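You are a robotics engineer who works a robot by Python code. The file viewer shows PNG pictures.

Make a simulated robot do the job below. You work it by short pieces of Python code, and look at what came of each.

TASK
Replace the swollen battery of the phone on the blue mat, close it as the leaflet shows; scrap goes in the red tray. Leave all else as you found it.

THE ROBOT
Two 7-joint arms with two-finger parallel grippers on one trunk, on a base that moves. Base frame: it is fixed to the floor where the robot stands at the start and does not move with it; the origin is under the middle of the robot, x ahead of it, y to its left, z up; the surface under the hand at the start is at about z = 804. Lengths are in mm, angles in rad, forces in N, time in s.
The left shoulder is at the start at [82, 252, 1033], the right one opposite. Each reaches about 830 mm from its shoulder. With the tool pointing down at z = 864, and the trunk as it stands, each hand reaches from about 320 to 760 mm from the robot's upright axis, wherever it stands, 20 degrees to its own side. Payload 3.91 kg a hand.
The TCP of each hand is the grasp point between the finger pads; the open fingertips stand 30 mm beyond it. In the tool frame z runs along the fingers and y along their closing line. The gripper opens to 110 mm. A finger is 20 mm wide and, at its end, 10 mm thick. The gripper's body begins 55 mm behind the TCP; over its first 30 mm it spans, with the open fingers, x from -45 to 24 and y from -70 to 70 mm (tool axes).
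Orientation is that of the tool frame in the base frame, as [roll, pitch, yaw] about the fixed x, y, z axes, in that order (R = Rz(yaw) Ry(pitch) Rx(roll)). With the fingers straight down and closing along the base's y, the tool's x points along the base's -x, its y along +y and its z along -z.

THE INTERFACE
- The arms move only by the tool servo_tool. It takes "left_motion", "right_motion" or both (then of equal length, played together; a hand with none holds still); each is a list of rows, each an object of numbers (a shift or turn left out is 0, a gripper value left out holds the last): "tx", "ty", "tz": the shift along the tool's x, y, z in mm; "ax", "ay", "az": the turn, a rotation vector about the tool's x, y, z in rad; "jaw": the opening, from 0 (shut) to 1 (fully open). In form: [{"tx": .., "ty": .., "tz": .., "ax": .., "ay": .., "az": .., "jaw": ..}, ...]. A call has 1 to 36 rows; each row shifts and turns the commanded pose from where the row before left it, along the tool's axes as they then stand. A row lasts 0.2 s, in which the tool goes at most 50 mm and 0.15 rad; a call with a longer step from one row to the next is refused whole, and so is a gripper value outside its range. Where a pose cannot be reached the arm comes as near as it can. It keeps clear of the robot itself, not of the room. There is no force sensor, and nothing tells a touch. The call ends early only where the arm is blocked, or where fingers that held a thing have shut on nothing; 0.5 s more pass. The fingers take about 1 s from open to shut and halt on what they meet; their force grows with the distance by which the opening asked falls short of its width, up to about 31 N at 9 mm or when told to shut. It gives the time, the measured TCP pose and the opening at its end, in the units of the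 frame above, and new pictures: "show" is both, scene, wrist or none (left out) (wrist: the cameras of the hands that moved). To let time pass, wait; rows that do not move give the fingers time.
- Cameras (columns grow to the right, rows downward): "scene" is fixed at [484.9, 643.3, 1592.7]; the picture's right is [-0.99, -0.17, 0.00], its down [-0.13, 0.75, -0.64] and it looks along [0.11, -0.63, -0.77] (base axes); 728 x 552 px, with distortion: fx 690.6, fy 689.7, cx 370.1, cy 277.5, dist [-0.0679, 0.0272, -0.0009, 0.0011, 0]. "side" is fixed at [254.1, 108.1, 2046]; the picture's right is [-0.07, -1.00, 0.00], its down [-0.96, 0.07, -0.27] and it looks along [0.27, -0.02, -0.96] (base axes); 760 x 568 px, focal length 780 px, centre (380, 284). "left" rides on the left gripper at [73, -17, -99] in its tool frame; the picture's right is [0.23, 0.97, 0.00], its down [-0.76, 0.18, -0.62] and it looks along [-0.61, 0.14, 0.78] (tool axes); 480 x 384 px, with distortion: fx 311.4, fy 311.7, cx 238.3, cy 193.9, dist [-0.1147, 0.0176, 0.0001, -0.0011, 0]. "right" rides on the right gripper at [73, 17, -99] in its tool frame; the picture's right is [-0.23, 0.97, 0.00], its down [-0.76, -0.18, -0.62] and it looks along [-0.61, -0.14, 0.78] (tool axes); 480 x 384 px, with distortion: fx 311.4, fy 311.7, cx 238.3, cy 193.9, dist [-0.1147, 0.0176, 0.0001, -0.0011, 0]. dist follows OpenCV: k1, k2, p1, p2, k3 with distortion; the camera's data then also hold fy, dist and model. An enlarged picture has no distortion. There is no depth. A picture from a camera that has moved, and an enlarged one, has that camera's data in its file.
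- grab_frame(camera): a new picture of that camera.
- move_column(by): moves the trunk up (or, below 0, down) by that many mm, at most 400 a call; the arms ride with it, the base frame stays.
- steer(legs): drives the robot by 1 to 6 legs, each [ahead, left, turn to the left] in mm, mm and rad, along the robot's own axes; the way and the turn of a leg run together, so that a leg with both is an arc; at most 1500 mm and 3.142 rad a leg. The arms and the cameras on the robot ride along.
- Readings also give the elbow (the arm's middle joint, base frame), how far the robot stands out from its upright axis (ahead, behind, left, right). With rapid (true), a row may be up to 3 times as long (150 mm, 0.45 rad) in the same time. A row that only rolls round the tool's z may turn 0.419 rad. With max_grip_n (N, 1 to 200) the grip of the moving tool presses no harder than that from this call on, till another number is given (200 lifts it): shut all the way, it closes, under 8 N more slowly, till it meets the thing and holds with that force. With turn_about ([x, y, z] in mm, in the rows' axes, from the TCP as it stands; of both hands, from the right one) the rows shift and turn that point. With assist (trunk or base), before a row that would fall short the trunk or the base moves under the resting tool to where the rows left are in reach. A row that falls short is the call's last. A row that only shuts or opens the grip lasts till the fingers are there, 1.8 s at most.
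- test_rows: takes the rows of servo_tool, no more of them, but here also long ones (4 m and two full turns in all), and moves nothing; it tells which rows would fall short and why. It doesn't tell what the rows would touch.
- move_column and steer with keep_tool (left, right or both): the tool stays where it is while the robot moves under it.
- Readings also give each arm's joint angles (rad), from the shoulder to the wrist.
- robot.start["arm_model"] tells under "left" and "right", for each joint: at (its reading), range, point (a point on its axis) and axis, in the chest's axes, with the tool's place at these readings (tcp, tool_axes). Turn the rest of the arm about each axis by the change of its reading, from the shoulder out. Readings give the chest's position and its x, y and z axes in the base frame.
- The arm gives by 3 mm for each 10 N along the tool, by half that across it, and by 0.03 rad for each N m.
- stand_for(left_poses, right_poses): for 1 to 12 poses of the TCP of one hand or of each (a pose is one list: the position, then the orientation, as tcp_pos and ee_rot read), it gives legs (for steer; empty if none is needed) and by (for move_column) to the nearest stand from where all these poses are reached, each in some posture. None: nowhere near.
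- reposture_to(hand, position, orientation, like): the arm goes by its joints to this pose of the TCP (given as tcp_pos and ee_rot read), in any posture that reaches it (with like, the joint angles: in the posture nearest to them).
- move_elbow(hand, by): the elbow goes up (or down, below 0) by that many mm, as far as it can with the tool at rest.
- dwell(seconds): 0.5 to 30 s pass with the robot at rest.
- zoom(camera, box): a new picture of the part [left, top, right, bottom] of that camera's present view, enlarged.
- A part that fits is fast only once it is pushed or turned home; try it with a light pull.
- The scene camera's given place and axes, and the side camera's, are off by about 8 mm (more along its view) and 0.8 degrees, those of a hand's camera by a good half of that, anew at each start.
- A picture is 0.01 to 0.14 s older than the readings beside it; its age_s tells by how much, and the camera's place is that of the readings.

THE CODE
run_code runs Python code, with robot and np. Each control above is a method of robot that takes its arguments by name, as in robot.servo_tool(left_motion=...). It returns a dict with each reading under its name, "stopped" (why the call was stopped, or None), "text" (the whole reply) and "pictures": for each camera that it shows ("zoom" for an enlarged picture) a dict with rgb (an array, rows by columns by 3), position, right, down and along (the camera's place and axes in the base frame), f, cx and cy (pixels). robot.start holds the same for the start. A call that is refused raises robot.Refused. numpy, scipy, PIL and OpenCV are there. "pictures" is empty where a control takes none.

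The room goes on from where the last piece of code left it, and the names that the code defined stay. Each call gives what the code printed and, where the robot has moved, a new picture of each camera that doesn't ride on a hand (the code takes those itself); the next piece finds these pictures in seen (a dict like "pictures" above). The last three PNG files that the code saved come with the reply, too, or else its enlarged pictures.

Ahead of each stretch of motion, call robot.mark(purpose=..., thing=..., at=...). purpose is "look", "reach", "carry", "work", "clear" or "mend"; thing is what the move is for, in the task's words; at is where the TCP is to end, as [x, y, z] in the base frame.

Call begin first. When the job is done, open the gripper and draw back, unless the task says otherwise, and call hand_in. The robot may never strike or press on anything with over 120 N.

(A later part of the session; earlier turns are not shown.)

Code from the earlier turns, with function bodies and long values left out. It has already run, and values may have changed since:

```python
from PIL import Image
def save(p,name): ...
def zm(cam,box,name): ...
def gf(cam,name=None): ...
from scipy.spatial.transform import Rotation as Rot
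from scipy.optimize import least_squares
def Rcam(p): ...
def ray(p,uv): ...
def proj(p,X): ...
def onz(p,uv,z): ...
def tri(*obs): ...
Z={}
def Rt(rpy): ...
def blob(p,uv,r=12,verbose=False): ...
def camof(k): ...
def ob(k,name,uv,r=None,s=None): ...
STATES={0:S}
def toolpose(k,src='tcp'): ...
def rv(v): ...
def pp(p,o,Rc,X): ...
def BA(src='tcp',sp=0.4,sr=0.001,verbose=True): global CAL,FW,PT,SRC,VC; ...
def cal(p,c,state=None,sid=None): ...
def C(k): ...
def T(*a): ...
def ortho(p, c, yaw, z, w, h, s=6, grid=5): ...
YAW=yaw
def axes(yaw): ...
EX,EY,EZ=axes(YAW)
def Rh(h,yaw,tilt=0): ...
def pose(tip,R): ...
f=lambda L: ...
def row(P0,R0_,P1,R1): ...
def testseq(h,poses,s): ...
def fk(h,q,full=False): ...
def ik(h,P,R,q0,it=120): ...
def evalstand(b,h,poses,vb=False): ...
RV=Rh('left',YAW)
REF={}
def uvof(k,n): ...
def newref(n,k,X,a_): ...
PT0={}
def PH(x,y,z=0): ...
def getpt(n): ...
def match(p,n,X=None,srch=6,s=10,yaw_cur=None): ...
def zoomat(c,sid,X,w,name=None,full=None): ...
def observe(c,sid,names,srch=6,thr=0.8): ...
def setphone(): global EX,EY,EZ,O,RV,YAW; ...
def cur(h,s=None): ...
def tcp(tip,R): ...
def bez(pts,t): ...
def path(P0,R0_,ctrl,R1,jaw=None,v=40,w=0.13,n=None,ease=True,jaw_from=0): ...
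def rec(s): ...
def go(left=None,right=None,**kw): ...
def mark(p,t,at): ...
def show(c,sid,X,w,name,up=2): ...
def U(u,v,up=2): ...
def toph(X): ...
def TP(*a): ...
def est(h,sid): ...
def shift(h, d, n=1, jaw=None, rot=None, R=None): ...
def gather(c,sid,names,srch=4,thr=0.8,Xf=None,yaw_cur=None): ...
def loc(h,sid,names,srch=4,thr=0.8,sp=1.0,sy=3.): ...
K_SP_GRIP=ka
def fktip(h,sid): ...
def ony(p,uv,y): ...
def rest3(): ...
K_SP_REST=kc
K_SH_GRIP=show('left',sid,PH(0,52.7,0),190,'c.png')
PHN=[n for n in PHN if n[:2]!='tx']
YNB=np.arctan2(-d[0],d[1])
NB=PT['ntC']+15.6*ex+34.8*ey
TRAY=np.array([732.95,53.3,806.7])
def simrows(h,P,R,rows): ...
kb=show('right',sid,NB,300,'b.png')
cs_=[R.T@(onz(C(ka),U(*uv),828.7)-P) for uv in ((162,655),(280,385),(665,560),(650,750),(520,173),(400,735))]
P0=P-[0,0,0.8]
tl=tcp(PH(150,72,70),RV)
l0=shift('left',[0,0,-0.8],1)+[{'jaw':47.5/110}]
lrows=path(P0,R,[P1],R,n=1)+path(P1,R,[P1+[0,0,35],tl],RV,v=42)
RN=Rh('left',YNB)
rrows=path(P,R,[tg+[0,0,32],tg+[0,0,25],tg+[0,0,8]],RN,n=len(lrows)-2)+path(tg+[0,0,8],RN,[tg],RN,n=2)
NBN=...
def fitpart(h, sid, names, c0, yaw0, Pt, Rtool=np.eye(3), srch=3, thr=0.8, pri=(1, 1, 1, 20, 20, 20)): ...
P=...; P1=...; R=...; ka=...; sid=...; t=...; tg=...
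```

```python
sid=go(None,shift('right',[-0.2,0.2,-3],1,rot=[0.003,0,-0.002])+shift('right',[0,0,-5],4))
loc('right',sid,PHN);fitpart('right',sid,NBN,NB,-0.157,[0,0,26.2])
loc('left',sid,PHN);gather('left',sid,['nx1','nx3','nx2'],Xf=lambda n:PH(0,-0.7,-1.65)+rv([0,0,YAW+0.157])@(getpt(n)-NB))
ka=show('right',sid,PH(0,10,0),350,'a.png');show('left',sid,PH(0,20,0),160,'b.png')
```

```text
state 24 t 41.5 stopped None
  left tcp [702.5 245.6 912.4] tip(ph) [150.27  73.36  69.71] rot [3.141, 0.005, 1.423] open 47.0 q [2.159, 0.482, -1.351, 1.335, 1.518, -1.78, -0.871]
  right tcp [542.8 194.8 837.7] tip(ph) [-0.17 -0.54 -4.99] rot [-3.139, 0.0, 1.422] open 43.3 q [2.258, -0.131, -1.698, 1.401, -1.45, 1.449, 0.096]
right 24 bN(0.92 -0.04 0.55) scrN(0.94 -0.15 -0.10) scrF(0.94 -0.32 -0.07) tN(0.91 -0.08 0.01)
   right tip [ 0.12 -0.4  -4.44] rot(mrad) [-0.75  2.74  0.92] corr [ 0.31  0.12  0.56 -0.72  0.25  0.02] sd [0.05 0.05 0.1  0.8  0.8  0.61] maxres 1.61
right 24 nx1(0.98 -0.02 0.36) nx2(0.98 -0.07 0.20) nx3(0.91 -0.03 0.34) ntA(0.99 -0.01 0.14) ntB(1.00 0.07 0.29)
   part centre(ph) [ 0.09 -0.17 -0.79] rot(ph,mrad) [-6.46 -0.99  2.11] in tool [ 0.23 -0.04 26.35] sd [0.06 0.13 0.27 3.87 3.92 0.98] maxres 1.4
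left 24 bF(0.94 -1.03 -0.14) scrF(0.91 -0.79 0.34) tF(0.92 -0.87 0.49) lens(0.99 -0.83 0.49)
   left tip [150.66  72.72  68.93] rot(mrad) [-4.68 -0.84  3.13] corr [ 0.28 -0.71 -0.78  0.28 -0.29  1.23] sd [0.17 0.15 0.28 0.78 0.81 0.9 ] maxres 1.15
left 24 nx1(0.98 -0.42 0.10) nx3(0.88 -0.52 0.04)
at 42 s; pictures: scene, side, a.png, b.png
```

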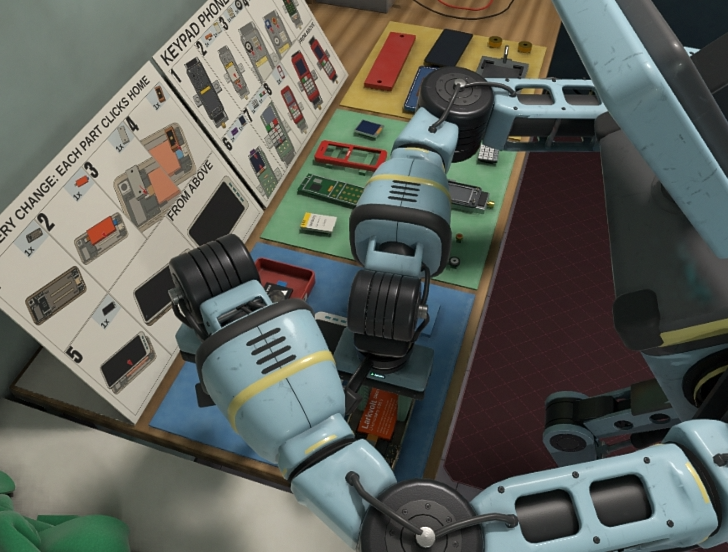

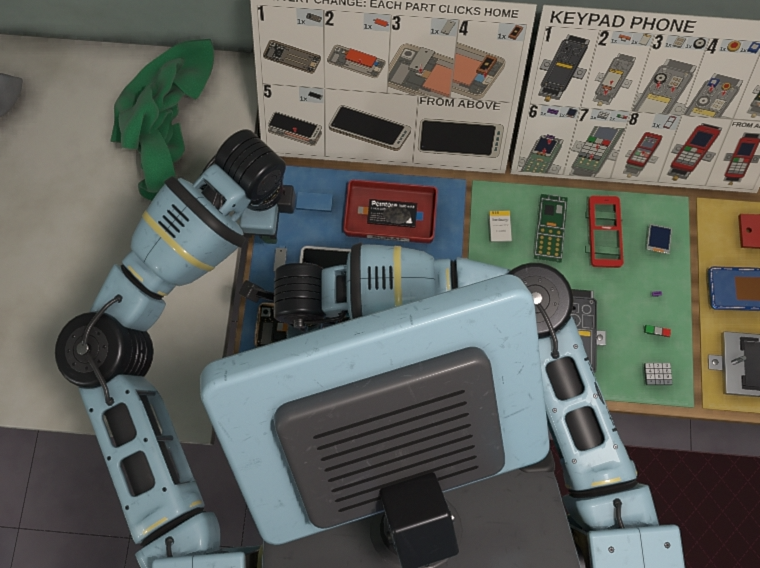

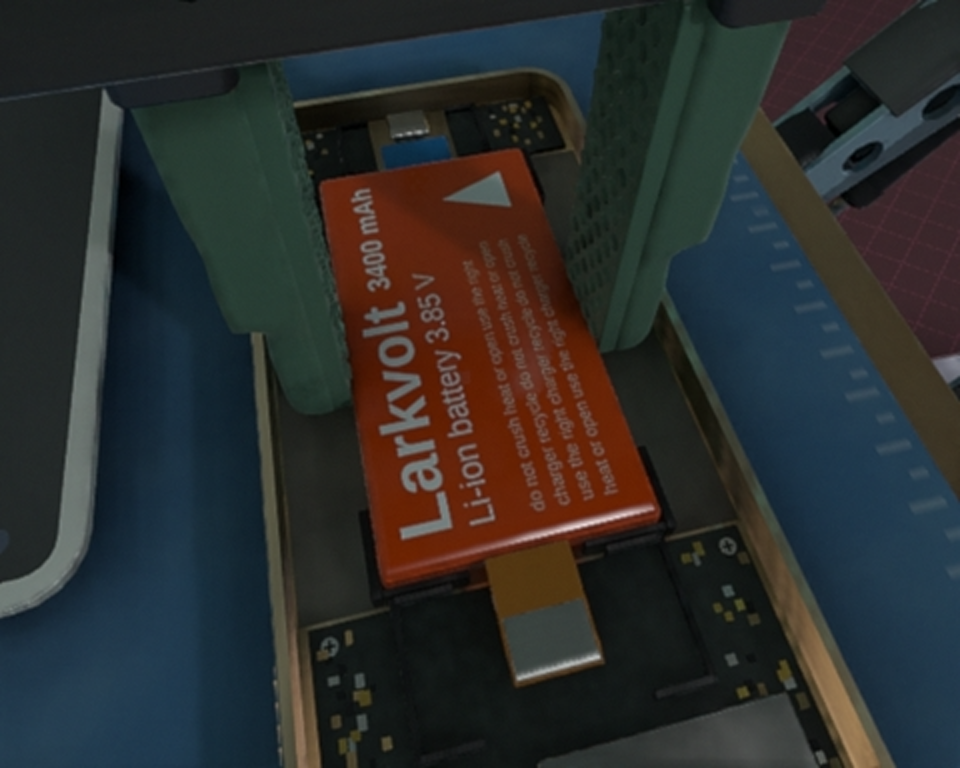

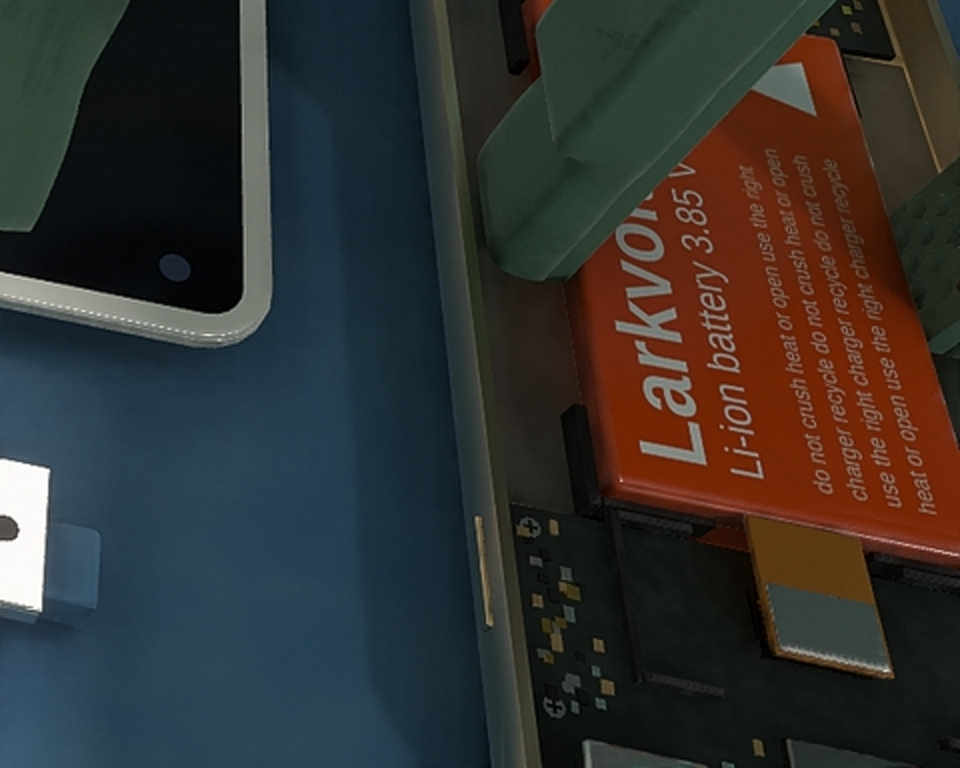

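```python
mark('work','new battery, pressed home',tcp(PH(0,-0.7,-5.4),RV))
sid=go(None,shift('right',[0,-0.3,-4.8],4)+[{'tx':0.}])
loc('right',sid,PHN);fitpart('right',sid,NBN,NB,-0.157,[0,0,26.2])
loc('left',sid,PHN);gather('left',sid,['nx1','nx3','nx2'],Xf=lambda n:PH(0,-0.7,-1.65)+rv([0,0,YAW+0.157])@(getpt(n)-NB))
gather('scene',sid,PHN)
ka=show('right',sid,PH(0,10,0),350,'a.png');show('left',sid,PH(0,20,0),160,'b.png')
```

```text
state 25 t 42.6 stopped None
  left tcp [702.1 245.4 912.6] tip(ph) [149.9   73.16  69.91] rot [3.141, 0.003, 1.423] open 47.0 q [2.159, 0.482, -1.351, 1.335, 1.518, -1.78, -0.871]
  right tcp [543.2 194.7 837.4] tip(ph) [ 0.3  -0.46 -5.29] rot [-3.141, -0.004, 1.422] open 43.3 q [2.257, -0.129, -1.7, 1.403, -1.454, 1.445, 0.098]
right 25 bN(0.93 0.29 0.18) scrN(0.95 0.07 0.17) scrF(0.94 0.38 0.20) tN(0.91 0.13 0.34)
   right tip [ 0.   -0.78 -5.59] rot(mrad) [2.89 0.74 0.55] corr [-0.34 -0.25 -0.3  -1.08  0.31 -0.35] sd [0.05 0.05 0.11 0.91 0.81 0.63] maxres 1.63
right 25 nx1(0.98 -0.02 0.35) nx2(0.98 -0.08 0.20) nx3(0.91 -0.04 0.34) ntA(0.99 -0.01 0.14) ntB(1.00 0.08 0.30)
   part centre(ph) [-0.04 -0.58 -1.95] rot(ph,mrad) [-2.68 -3.09  1.68] in tool [ 0.22 -0.04 26.36] sd [0.06 0.14 0.27 3.9  3.92 0.99] maxres 1.38
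left 25 bF(0.94 -0.94 0.66) scrF(0.92 -0.79 0.93) tF(0.92 -0.89 1.06) lens(0.99 -0.87 1.04)
   left tip [150.48  72.01  69.42] rot(mrad) [-2.89 -0.78  2.47] corr [ 0.39 -1.23 -0.48  0.08 -0.2   0.57] sd [0.17 0.15 0.26 0.77 0.79 0.89] maxres 1.04
left 25 nx1(0.98 0.10 0.31) nx3(0.89 0.10 0.27)
scene 25 scrN(0.96 -0.49 0.21) tN(0.93 -0.53 0.33)
at 43 s; pictures: scene, side, a.png, b.png
```

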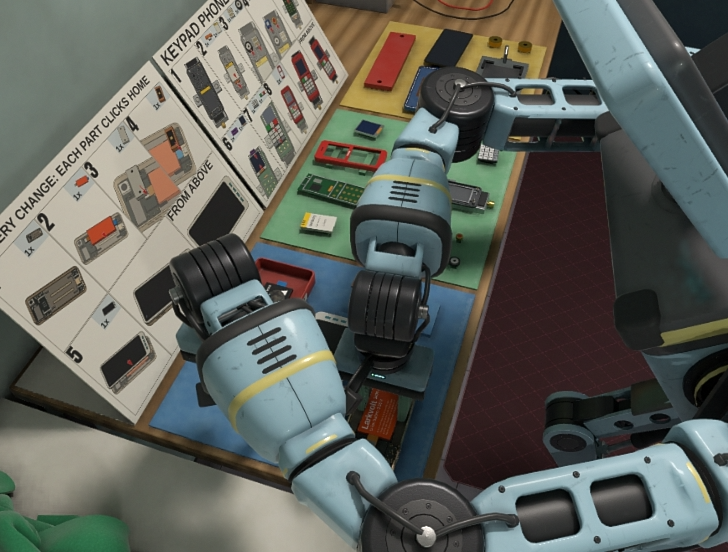

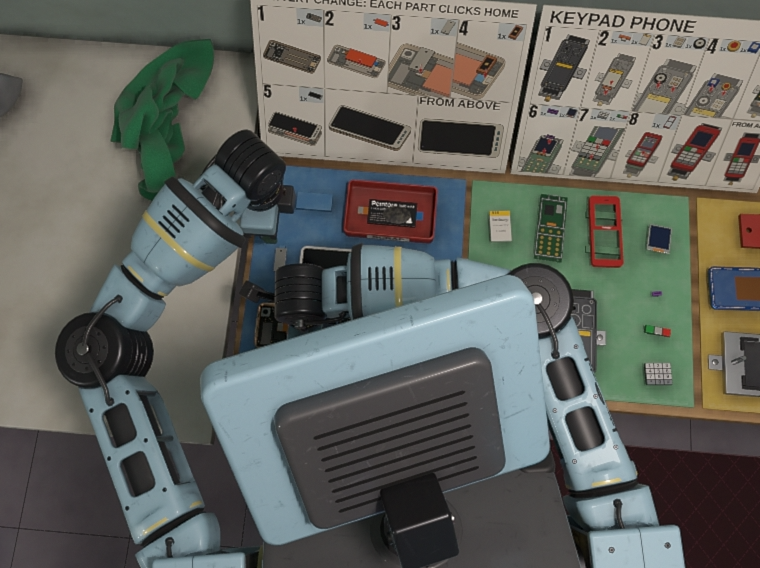

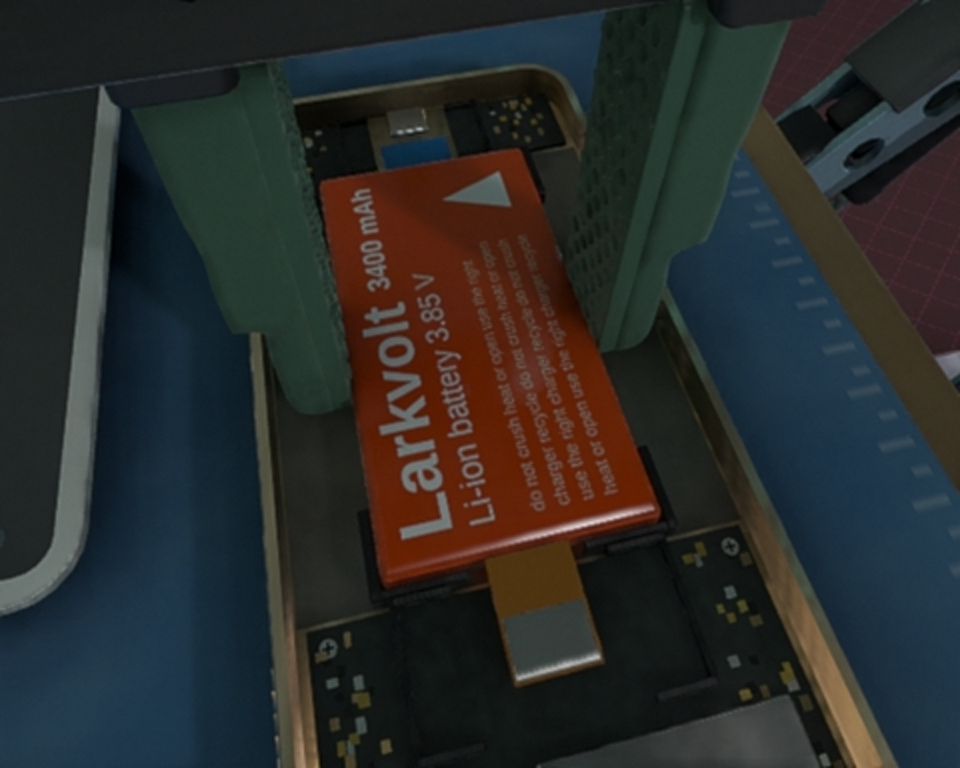

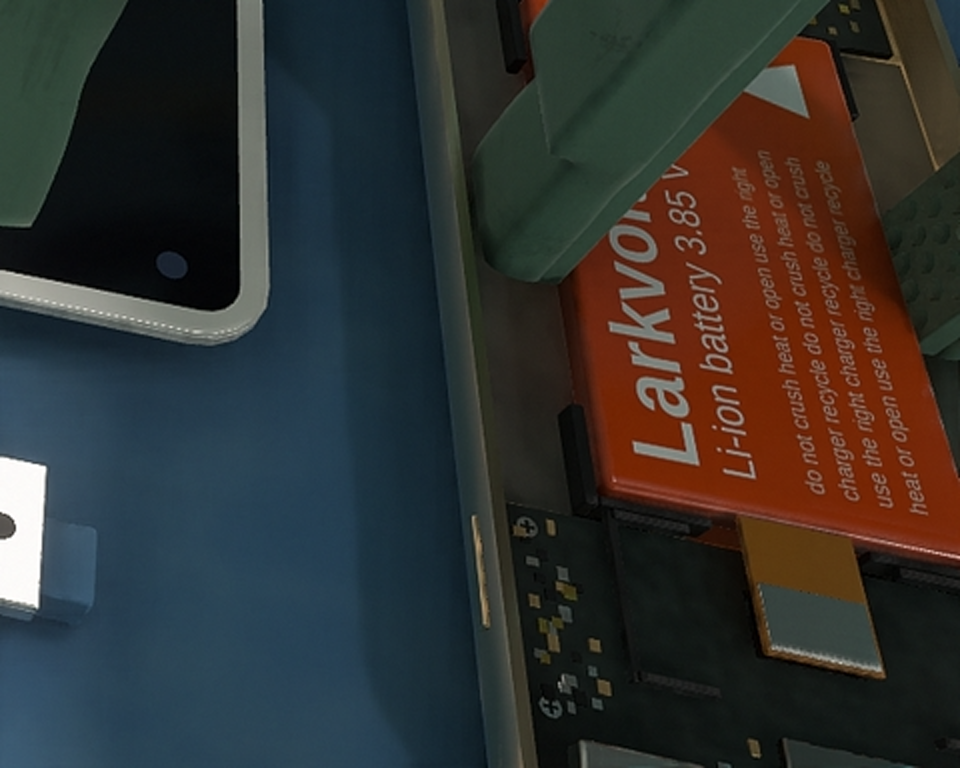

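```python
mark('work','new battery, light pull to check',tcp(PH(0,-0.7,-3.6),RV))
sid=go(None,shift('right',[0,0,4.4],1)+shift('right',[0,0,2.4],2))
loc('right',sid,PHN);fitpart('right',sid,NBN,NB,-0.157,[0,0,26.2]);gather('right',sid,['dot'])
gather('scene',sid,PHN)
ka=show('right',sid,PH(0,10,0),350,'a.png');show('left',sid,PH(0,20,0),160,'b.png')
```

```text
state 26 t 43.7 stopped None
  left tcp [702.6 245.6 912.4] tip(ph) [150.37  73.38  69.71] rot [3.141, 0.005, 1.423] open 47.0 q [2.159, 0.482, -1.351, 1.335, 1.518, -1.78, -0.871]
  right tcp [543.  195.4 837.9] tip(ph) [ 0.    0.02 -4.79] rot [-3.141, 0.002, 1.423] open 43.3 q [2.26, -0.131, -1.696, 1.401, -1.449, 1.452, 0.096]
right 26 bN(0.93 -0.27 -0.26) scrN(0.94 -0.34 0.58) scrF(0.94 0.06 0.69) tN(0.92 -0.27 0.77)
   right tip [-0.05 -0.82 -5.73] rot(mrad) [-1.32  0.46  1.09] corr [-0.18 -0.85 -0.94  0.65 -0.24 -0.81] sd [0.05 0.04 0.1  0.78 0.8  0.6 ] maxres 1.71
right 26 nx1(0.98 -0.03 0.35) nx2(0.98 -0.07 0.20) nx3(0.91 -0.04 0.34) ntA(0.99 0.00 0.15) ntB(1.00 0.08 0.29)
   part centre(ph) [-0.08 -0.59 -2.09] rot(ph,mrad) [-6.79 -3.24  2.33] in tool [ 0.22 -0.04 26.35] sd [0.06 0.14 0.27 3.88 3.9  0.98] maxres 1.43
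right 26 dot(0.97 -0.61 0.76)
scene 26 scrN(0.93 -0.23 -0.74) tN(0.94 -0.25 -0.60)
at 44 s; pictures: scene, side, a.png, b.png
```

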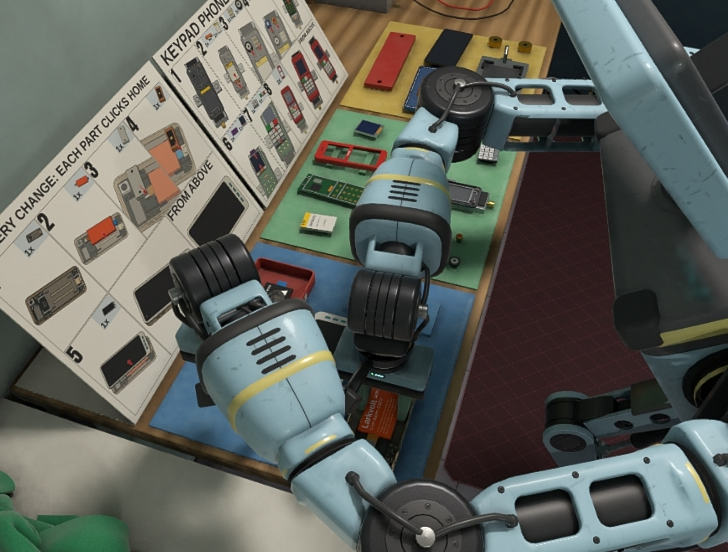

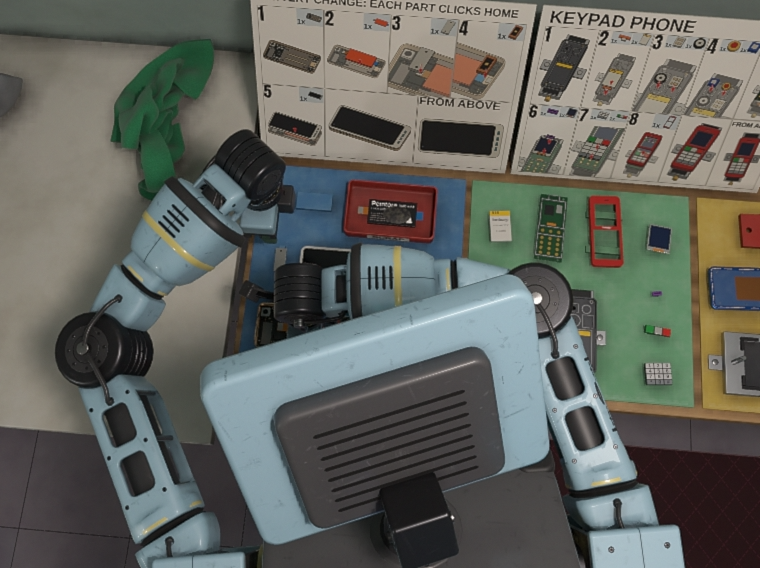

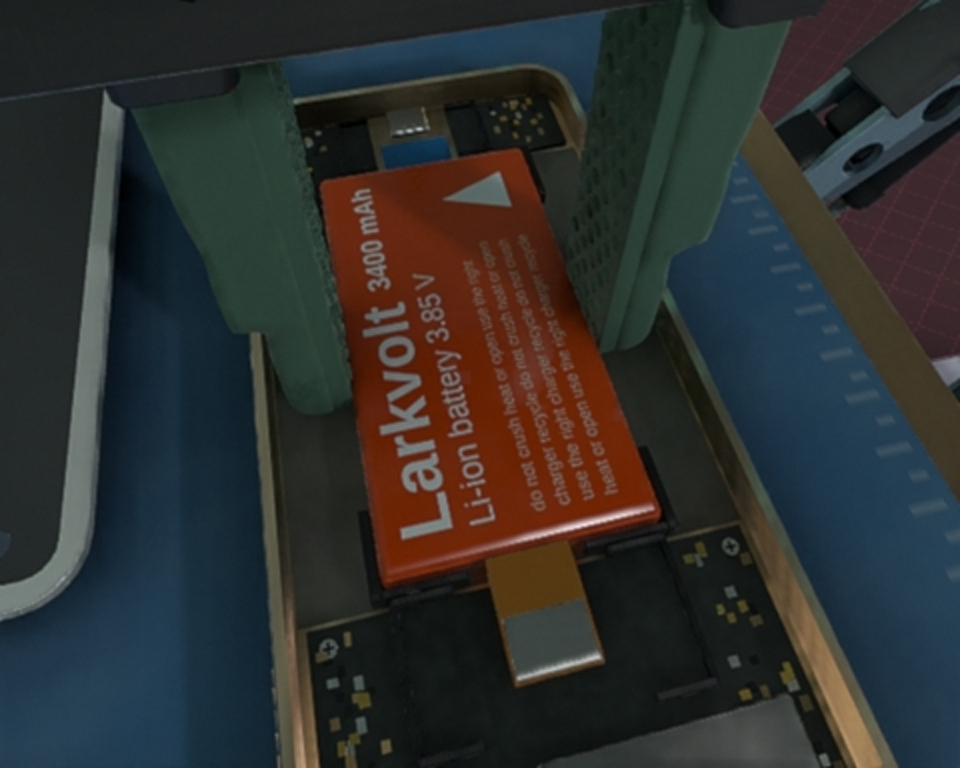

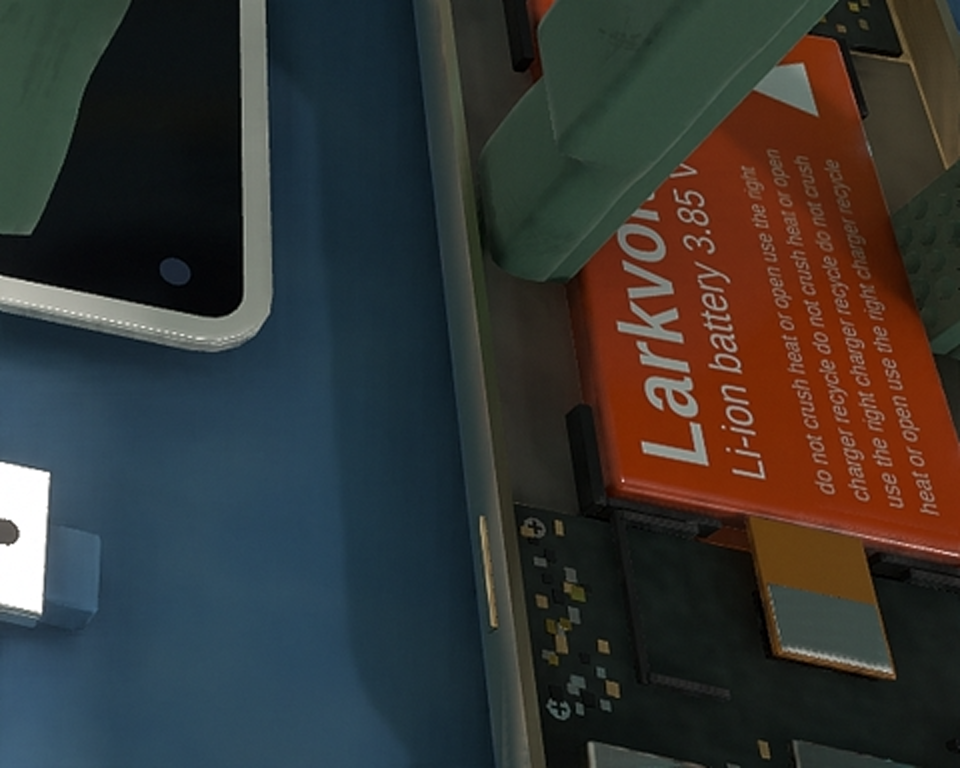

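```python
mark('clear','new battery',tcp(PH(0,-0.7,-5.4),RV))
sid=go(None,shift('right',[0,0,-1.9],1)+[{'tx':0.},{'jaw':46.6/110}])
loc('right',sid,PHN);loc('left',sid,PHN+['dot'])
# shield on its rest
Xs={n:getpt(n)-PH(0,52.7,0)+np.array([662.6,242.3,815]) for n in('shA','shB')}
o1=gather('left',sid,['shA','shB'],Xf=Xs.get,thr=0.7);o2=gather('side',sid,['shA','shB'],Xf=Xs.get,thr=0.7)
for a_,b_ in zip(o1,o2): Xs[a_[1]],e=tri((C(a_[0]),a_[2]),(C(b_[0]),b_[2]));print(a_[1],Xs[a_[1]],e)
SH=(Xs['shA']+Xs['shB'])/2;d=Xs['shA']-Xs['shB'];YSH=np.arctan2(d[1],d[0]);print(SH,YSH,np.linalg.norm(d),est('left',14)[0])
P8,R8=est('right',8);uv,sc_,d=match(C(K_SP_REST),'spk',X=P8+R8@[-0.6,0,27]);SP=onz(C(K_SP_REST),uv,P8[2]-27);print(SP,sc_,d,P8)
```

```text
state 27 t 44.5 stopped None
  left tcp [702.6 245.6 912.4] tip(ph) [150.37  73.38  69.71] rot [3.141, 0.005, 1.423] open 47.0 q [2.159, 0.482, -1.351, 1.335, 1.518, -1.78, -0.871]
  right tcp [542.1 194.7 837.8] tip(ph) [-0.78 -0.74 -4.89] rot [-3.141, 0.0, 1.423] open 46.8 q [2.258, -0.131, -1.698, 1.401, -1.45, 1.45, 0.096]
right 27 bN(0.92 -0.79 -0.11) scrN(0.95 -1.06 -0.22) scrF(0.94 -0.83 -0.14) tN(0.92 -1.02 -0.07)
   right tip [ 0.07 -0.67 -5.06] rot(mrad) [-1.05  0.7   0.84] corr [ 0.86 -0.03 -0.17 -1.02  0.27 -1.06] sd [0.05 0.05 0.1  0.89 0.8  0.62] maxres 1.62
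left 27 bF(0.94 -0.78 0.01) scrF(0.92 -0.52 0.46) tF(0.92 -0.62 0.61) lens(0.99 -0.57 0.61) dot(0.99 -0.21 0.48)
   left tip [150.41  72.52  68.91] rot(mrad) [-4.81 -1.28  2.79] corr [-0.11 -0.86 -0.8   0.09 -0.7   0.89] sd [0.15 0.15 0.23 0.74 0.87 0.89] maxres 2.15
left 27 shA(0.99 0.21 -0.40) shB(0.98 -0.04 -0.37)
side 27 shA(1.00 0.74 0.68)
shA [677.7  240.45 816.64] [0.04 0.04]
[662.74 242.52 815.75] -0.1372064679145327 30.259111231457016 [662.78 242.19 842.41]
[603.01  -6.15 816.51] 0.9784653186798096 [ 0.57 -0.7 ] [602.57  -4.73 843.51]
at 45 s; pictures: scene, side, 613_zoom.png, 615_zoom.png, 616_zoom.png
```

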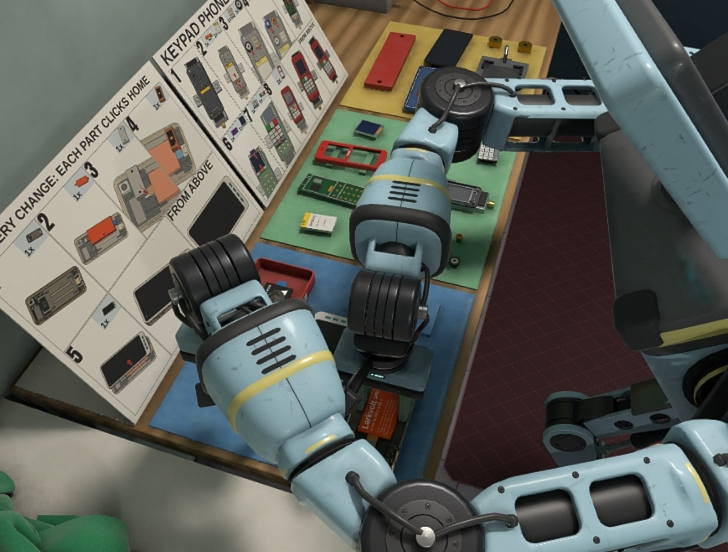

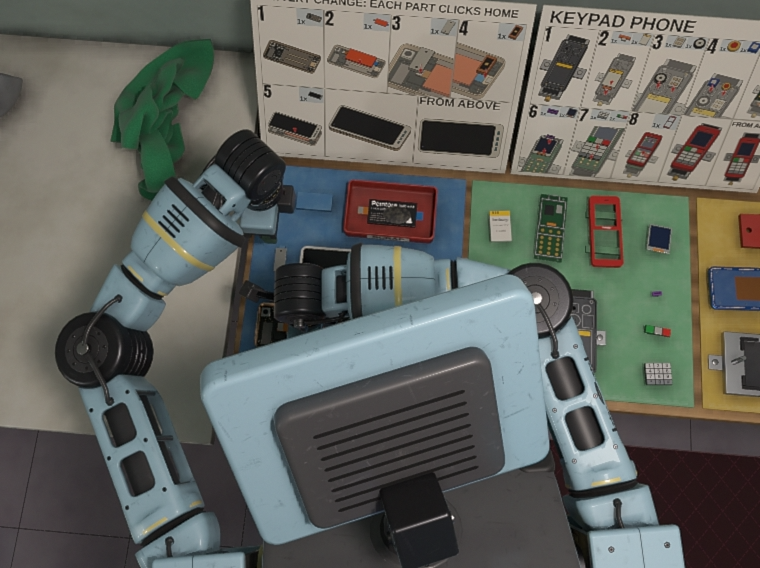

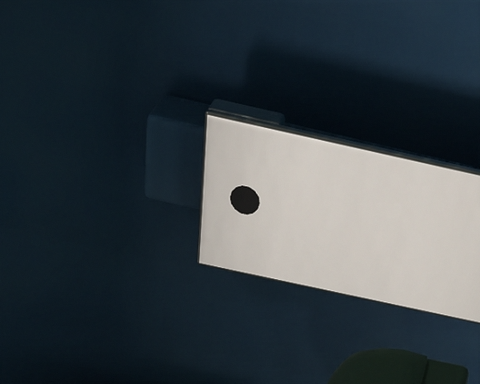

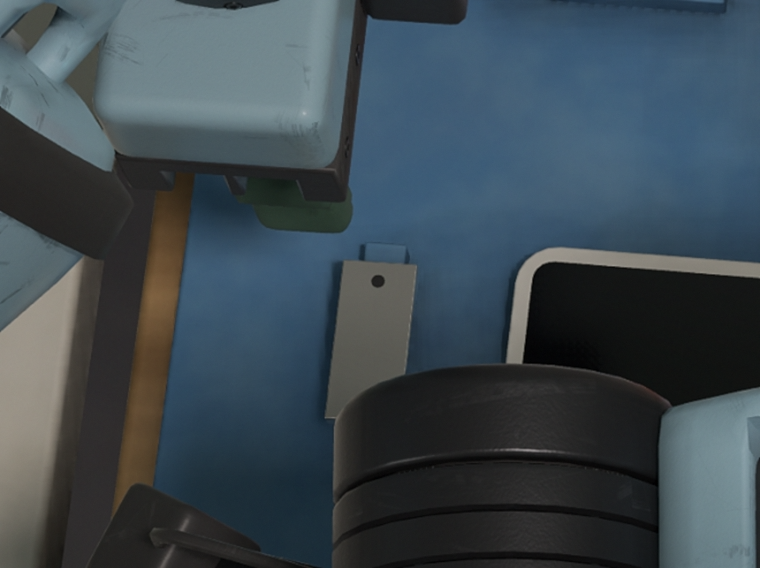

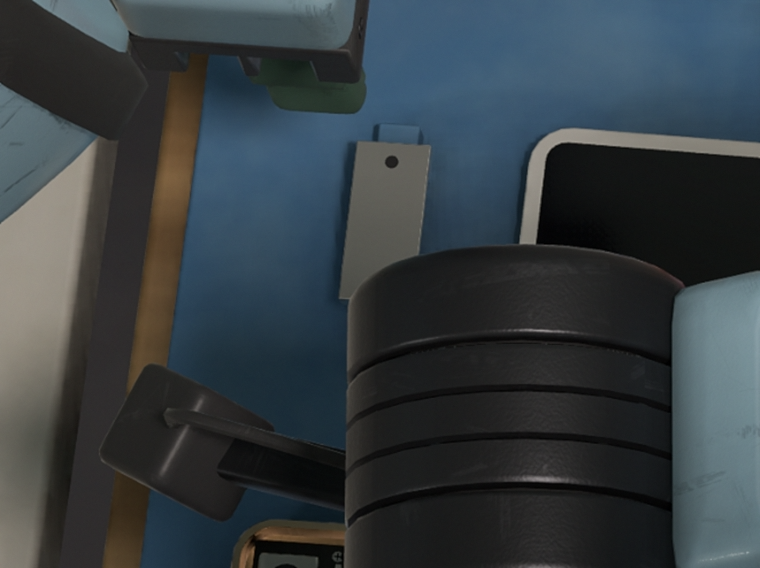

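```python
SH=Xs['shA']-15*EX
P,R=est('right',sid);P1=P+[0,0,13];tg=tcp(SP+0.5*EY-[0,0,1.8],RV);t1=tg+[0,0,9]
rrows=path(P,R,[P1],R,n=1)+path(P1,R,[P1+[0,0,28],t1+[0,0,25],t1],RV,jaw=38,v=40,jaw_from=0.3)+path(t1,RV,[tg],RV,n=2)
P,R=est('left',sid);tl=tcp(SH-[0,0,1.5],RV);t1=tl+[0,0,9]
lrows=[{'tx':0.}]*3+path(P,R,[t1+[0,0,28],t1],RV,n=len(rrows)-5)+path(t1,RV,[tl],RV,n=2)
t=robot.test_rows(left_motion=lrows,right_motion=rrows)['text'];print(t,len(rrows))
if 'every row' in t:
    mark('reach','shield plate',tl)
    sid=go(lrows,rrows)
    loc('left',sid,PHN);loc('right',sid,['key0','key1','key2','key3','g1','g3'])
    SH0=(PT['shA']+PT['shB'])/2
    fitpart('left',sid,['shA','shB'],SH0,YAW,[0,0,28.5],pri=(2,2,2,3,3,20))
    fitpart('right',sid,['spk'],PT['spk'],YAW,[-0.5,0,28.2],pri=(2,2,0.5,3,3,20))
    ka=show('left',sid,SH,190,'a.png');kb=show('right',sid,SP,150,'b.png');show('scene',sid,PH(0,10,0),150,'c.png')
```

```text
every row is in reach 10
state 28 t 46.9 stopped None
  left tcp [662.8 242.9 845.4] tip(ph) [111.35  65.07   2.71] rot [-3.14, -0.005, 1.424] open 47.0 q [2.051, 0.572, -1.401, 1.564, 1.471, -1.684, -0.742]
  right tcp [603.1  -5.4 842.9] tip(ph) [  89.47 -189.36    0.21] rot [3.139, -0.005, 1.423] open 37.3 q [2.286, 0.419, -1.726, 1.714, -1.475, 1.445, -0.141]
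left 28 lens(0.98 -0.19 0.28)
   left tip [111.54  64.81   2.71] rot(mrad) [4.99 1.6  3.08] corr [ 0.15 -0.29  0.   -0.01 -0.    0.18] sd [0.29 0.3  0.48 0.8  0.8  2.91] maxres 0.01
right 28 
   right tip [  89.47 -189.36    0.21] rot(mrad) [ 5.   -2.59  1.9 ] corr [0. 0. 0. 0. 0. 0.] sd [1.  1.  0.5 0.8 0.8 3. ] maxres None
left 28 shA(0.81 -0.00 0.14) shB(0.84 0.14 0.23)
   part centre(ph) [111.71  64.65   3.61] rot(ph,mrad) [4.99 1.58 0.09] in tool [-0.16  0.16 29.1 ] sd [0.04 0.19 0.32 3.   2.99 3.17] maxres 0.04
right 28 spk(0.86 -0.92 -1.62)
   part centre(ph) [  88.56 -191.44    2.07] rot(ph,mrad) [ 5.   -2.59  1.9 ] in tool [-2.07 -0.91 28.12] sd [ 0.13  0.3   0.5   3.    3.   20.  ] maxres 0.02
at 47 s; pictures: scene, side, a.png, b.png, c.png
```

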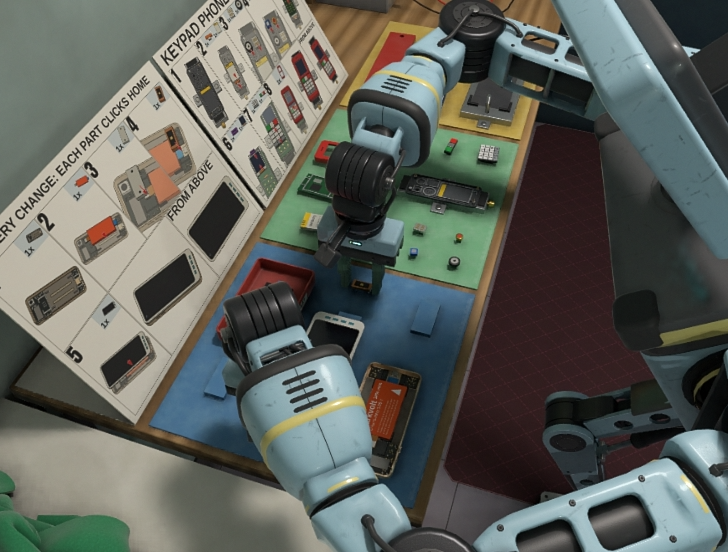

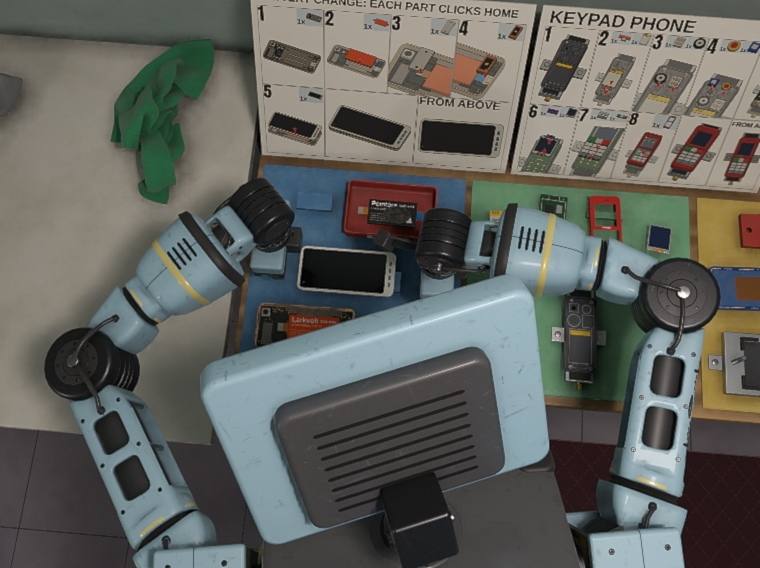

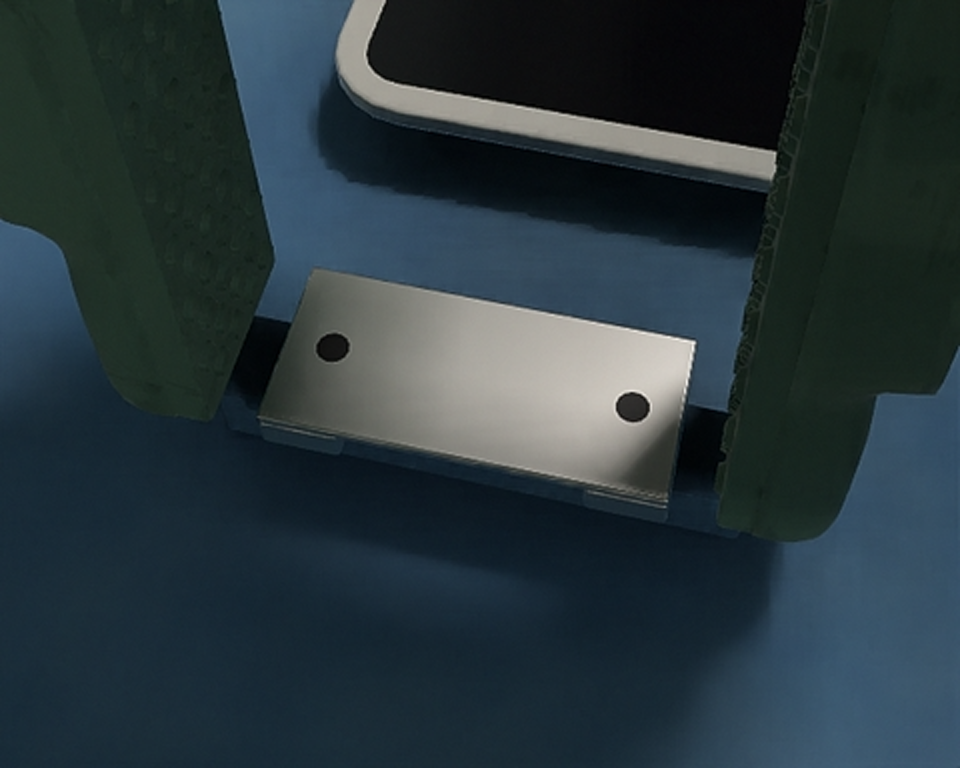

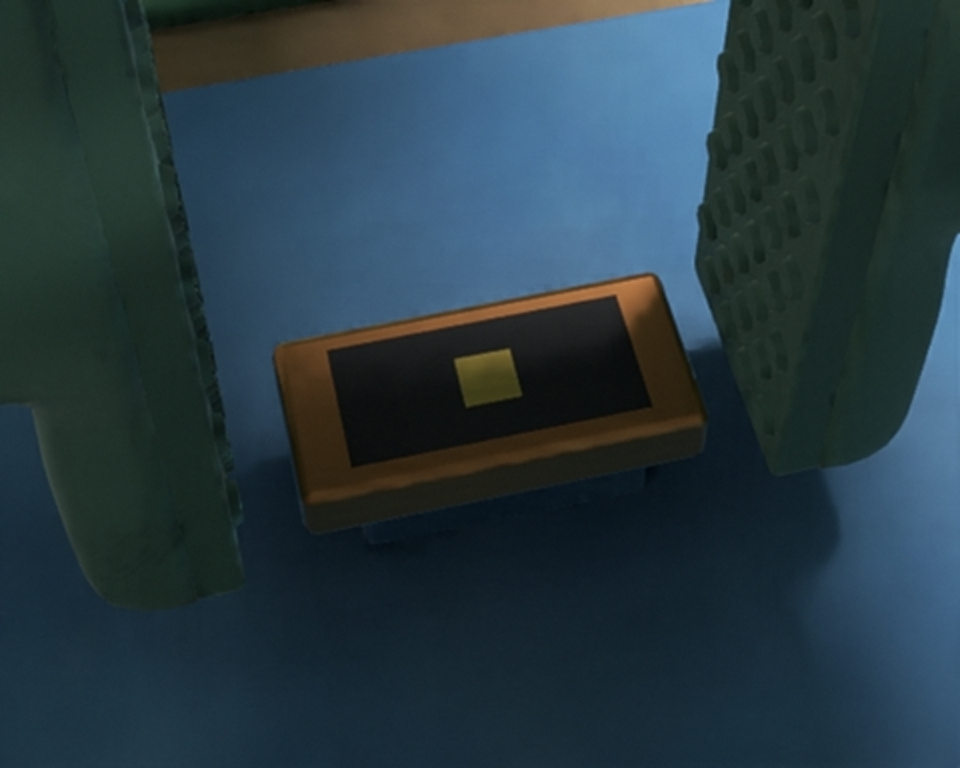

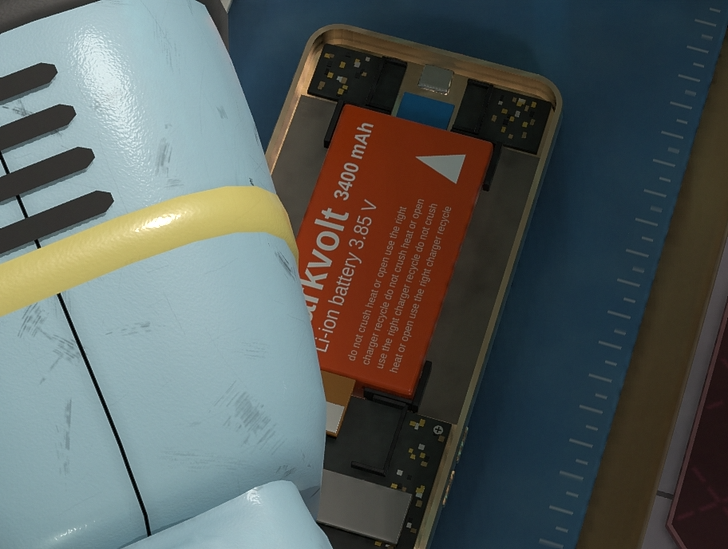

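```python
REFZ={}
_match=match
def match(p,n,X=None,srch=6,s=10,yaw_cur=None):
    if n in REFZ: return _match(p,REFZ[n],getpt(n) if X is None else X,srch,s,yaw_cur)
    return _match(p,n,X,srch,s,yaw_cur)
for n in NBN: REFZ['p'+n]=n;PT0['p'+n]=PH(0,-0.65,-1.75)+rv([0,0,YAW+0.156])@(getpt(n)-NB)
PHB=['p'+n for n in NBN]
gather('scene',sid,PHN+PHB)
SPN=['spk']
for i,uv in enumerate(((320,350),(608,295),(641,407),(344,466))):
    X=onz(C(K_SP_GRIP),U(*uv),PT['spk'][2]);print(toph(X));REF['sp%d'%i]=(K_SP_GRIP,np.array(U(*uv)),1.4);PT0['sp%d'%i]=X;SPN.append('sp%d'%i)
for n in('shA','shB'):
    uv=blob(Z[K_SH_GRIP],proj(C(K_SH_GRIP),PT[n])[0],14);print(n,toph(onz(C(K_SH_GRIP),uv,PT[n][2])),toph(PT[n]))
    REF['q'+n]=(K_SH_GRIP,uv,2.6);PT0['q'+n]=onz(C(K_SH_GRIP),uv,PT[n][2])
SHN=['qshA','qshB']
fitpart('left',sid,SHN,SH0,YAW,[0,0,29],pri=(2,2,2,3,3,20))
fitpart('right',sid,SPN,PT['spk'],YAW,[-2,-0.9,28.2],pri=(2,2,2,3,3,20),srch=1.5)
gather('scene',sid,SPN,Xf=lambda n:getpt(n)-PT['spk']+SP,srch=1.5);show('scene',sid,SP,100,'c.png')
```

```text
scene 28 bF(0.96 -0.32 0.05) bN(0.97 -0.31 0.01) scrN(0.93 -0.37 -0.07) tN(0.94 -0.41 0.04) pnx2(0.98 -0.33 0.15) pnx3(0.92 -0.48 0.15) pntA(1.00 -0.21 0.01) pntB(1.00 -0.11 0.22)
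[ 10.92 -57.67   0.14]
[-11.15 -57.52   0.14]
[-10.85 -47.49   0.14]
[ 10.99 -47.66   0.14]
shA [14.98 52.77 -0.15] [15.   52.75 -0.15]
shB [-15.14  52.85  -0.14] [-15.    52.75  -0.14]
left 28 qshA(0.97 0.15 -0.19) qshB(0.90 0.24 -0.11)
   part centre(ph) [111.79  64.47   3.38] rot(ph,mrad) [4.99 1.58 0.46] in tool [-0.34  0.25 29.33] sd [0.04 0.19 0.32 3.   2.99 3.16] maxres 0.03
right 28 spk(0.85 -0.03 -0.15) sp0(0.91 0.26 -0.26) sp1(0.90 -0.23 0.00) sp2(0.89 -0.20 0.41) sp3(0.96 -1.31 -0.78)
   part centre(ph) [  88.73 -190.44    3.63] rot(ph,mrad) [ 5.51 -6.11 -7.61] in tool [-1.06 -0.74 26.57] sd [0.19 0.38 0.65 2.98 3.63 4.2 ] maxres 25.01
scene 28 spk(0.98 -0.06 -0.05) sp0(0.92 -0.05 -0.07) sp1(0.96 -0.09 -0.08)
at 47 s; pictures: c.png
```

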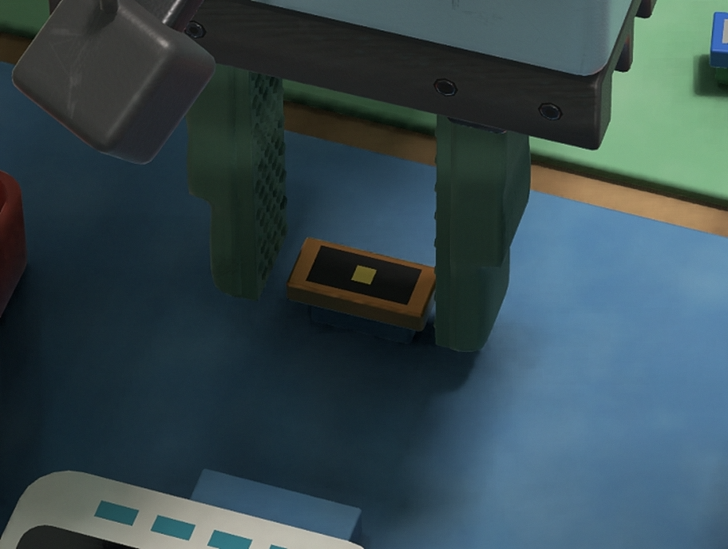

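```python
sid=go(shift('left',[0.2,-0.3,-1.8],1,rot=[-0.003,0,-0.002])+[{'tx':0.},{'jaw':0.}],None,max_grip_n=22)
loc('left',sid,PHN+PHB);c,_=fitpart('left',sid,SHN,SH0,YAW,[0,0,27.5],pri=(2,2,2,3,3,20))
P,R=est('left',sid);dz=(R.T@(c-P))[2]
if 38<STATES[sid]['left_opening']<41 and 26.7<dz<28.2:
    tg=tcp(PH(-0.3,52.7,2.5),RV);P1=P+[0,0,7]
    rows=path(P,R,[P1],R,n=1)+path(P1,R,[P1+[0,0,10],tg+[0,0,20],tg],RV,v=28)
    mark('carry','shield plate, into the phone',tcp(PH(0,52.7,-2.6),RV))
    sid=go(rows)
    loc('left',sid,PHN+PHB);c,_=fitpart('left',sid,SHN,SH0,YAW,[0,0,27.5],pri=(2,2,2,3,3,20))
ka=show('left',sid,PH(0,52.7,0),190,'a.png')
```

```text
state 29 t 48.2 stopped None
  left tcp [662.6 241.1 842.6] tip(ph) [111.42  63.11  -0.09] rot [-3.14, 0.0, 1.413] open 39.2 q [2.044, 0.578, -1.398, 1.567, 1.47, -1.676, -0.754]
  right tcp [603.   -5.4 843.4] tip(ph) [  89.37 -189.37    0.71] rot [3.139, -0.005, 1.423] open 37.3 q [2.286, 0.419, -1.726, 1.714, -1.475, 1.445, -0.141]
left 29 lens(0.98 -0.17 -1.59) pnx1(0.97 -0.16 -1.42)
   left tip [111.74  64.84   0.18] rot(mrad) [-0.06  1.67 -7.67] corr [ 0.58  1.66  0.28 -0.05  0.09  0.42] sd [0.17 0.17 0.26 0.79 0.79 1.34] maxres 0.42
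left 29 qshA(0.88 0.43 -0.77) qshB(0.96 0.06 -0.80)
   part centre(ph) [111.75  64.93   4.19] rot(ph,mrad) [-0.06  1.62 -6.55] in tool [ 0.09  0.   26.  ] sd [0.04 0.18 0.3  3.   2.99 3.18] maxres 0.08
at 48 s; pictures: scene, side, a.png
```

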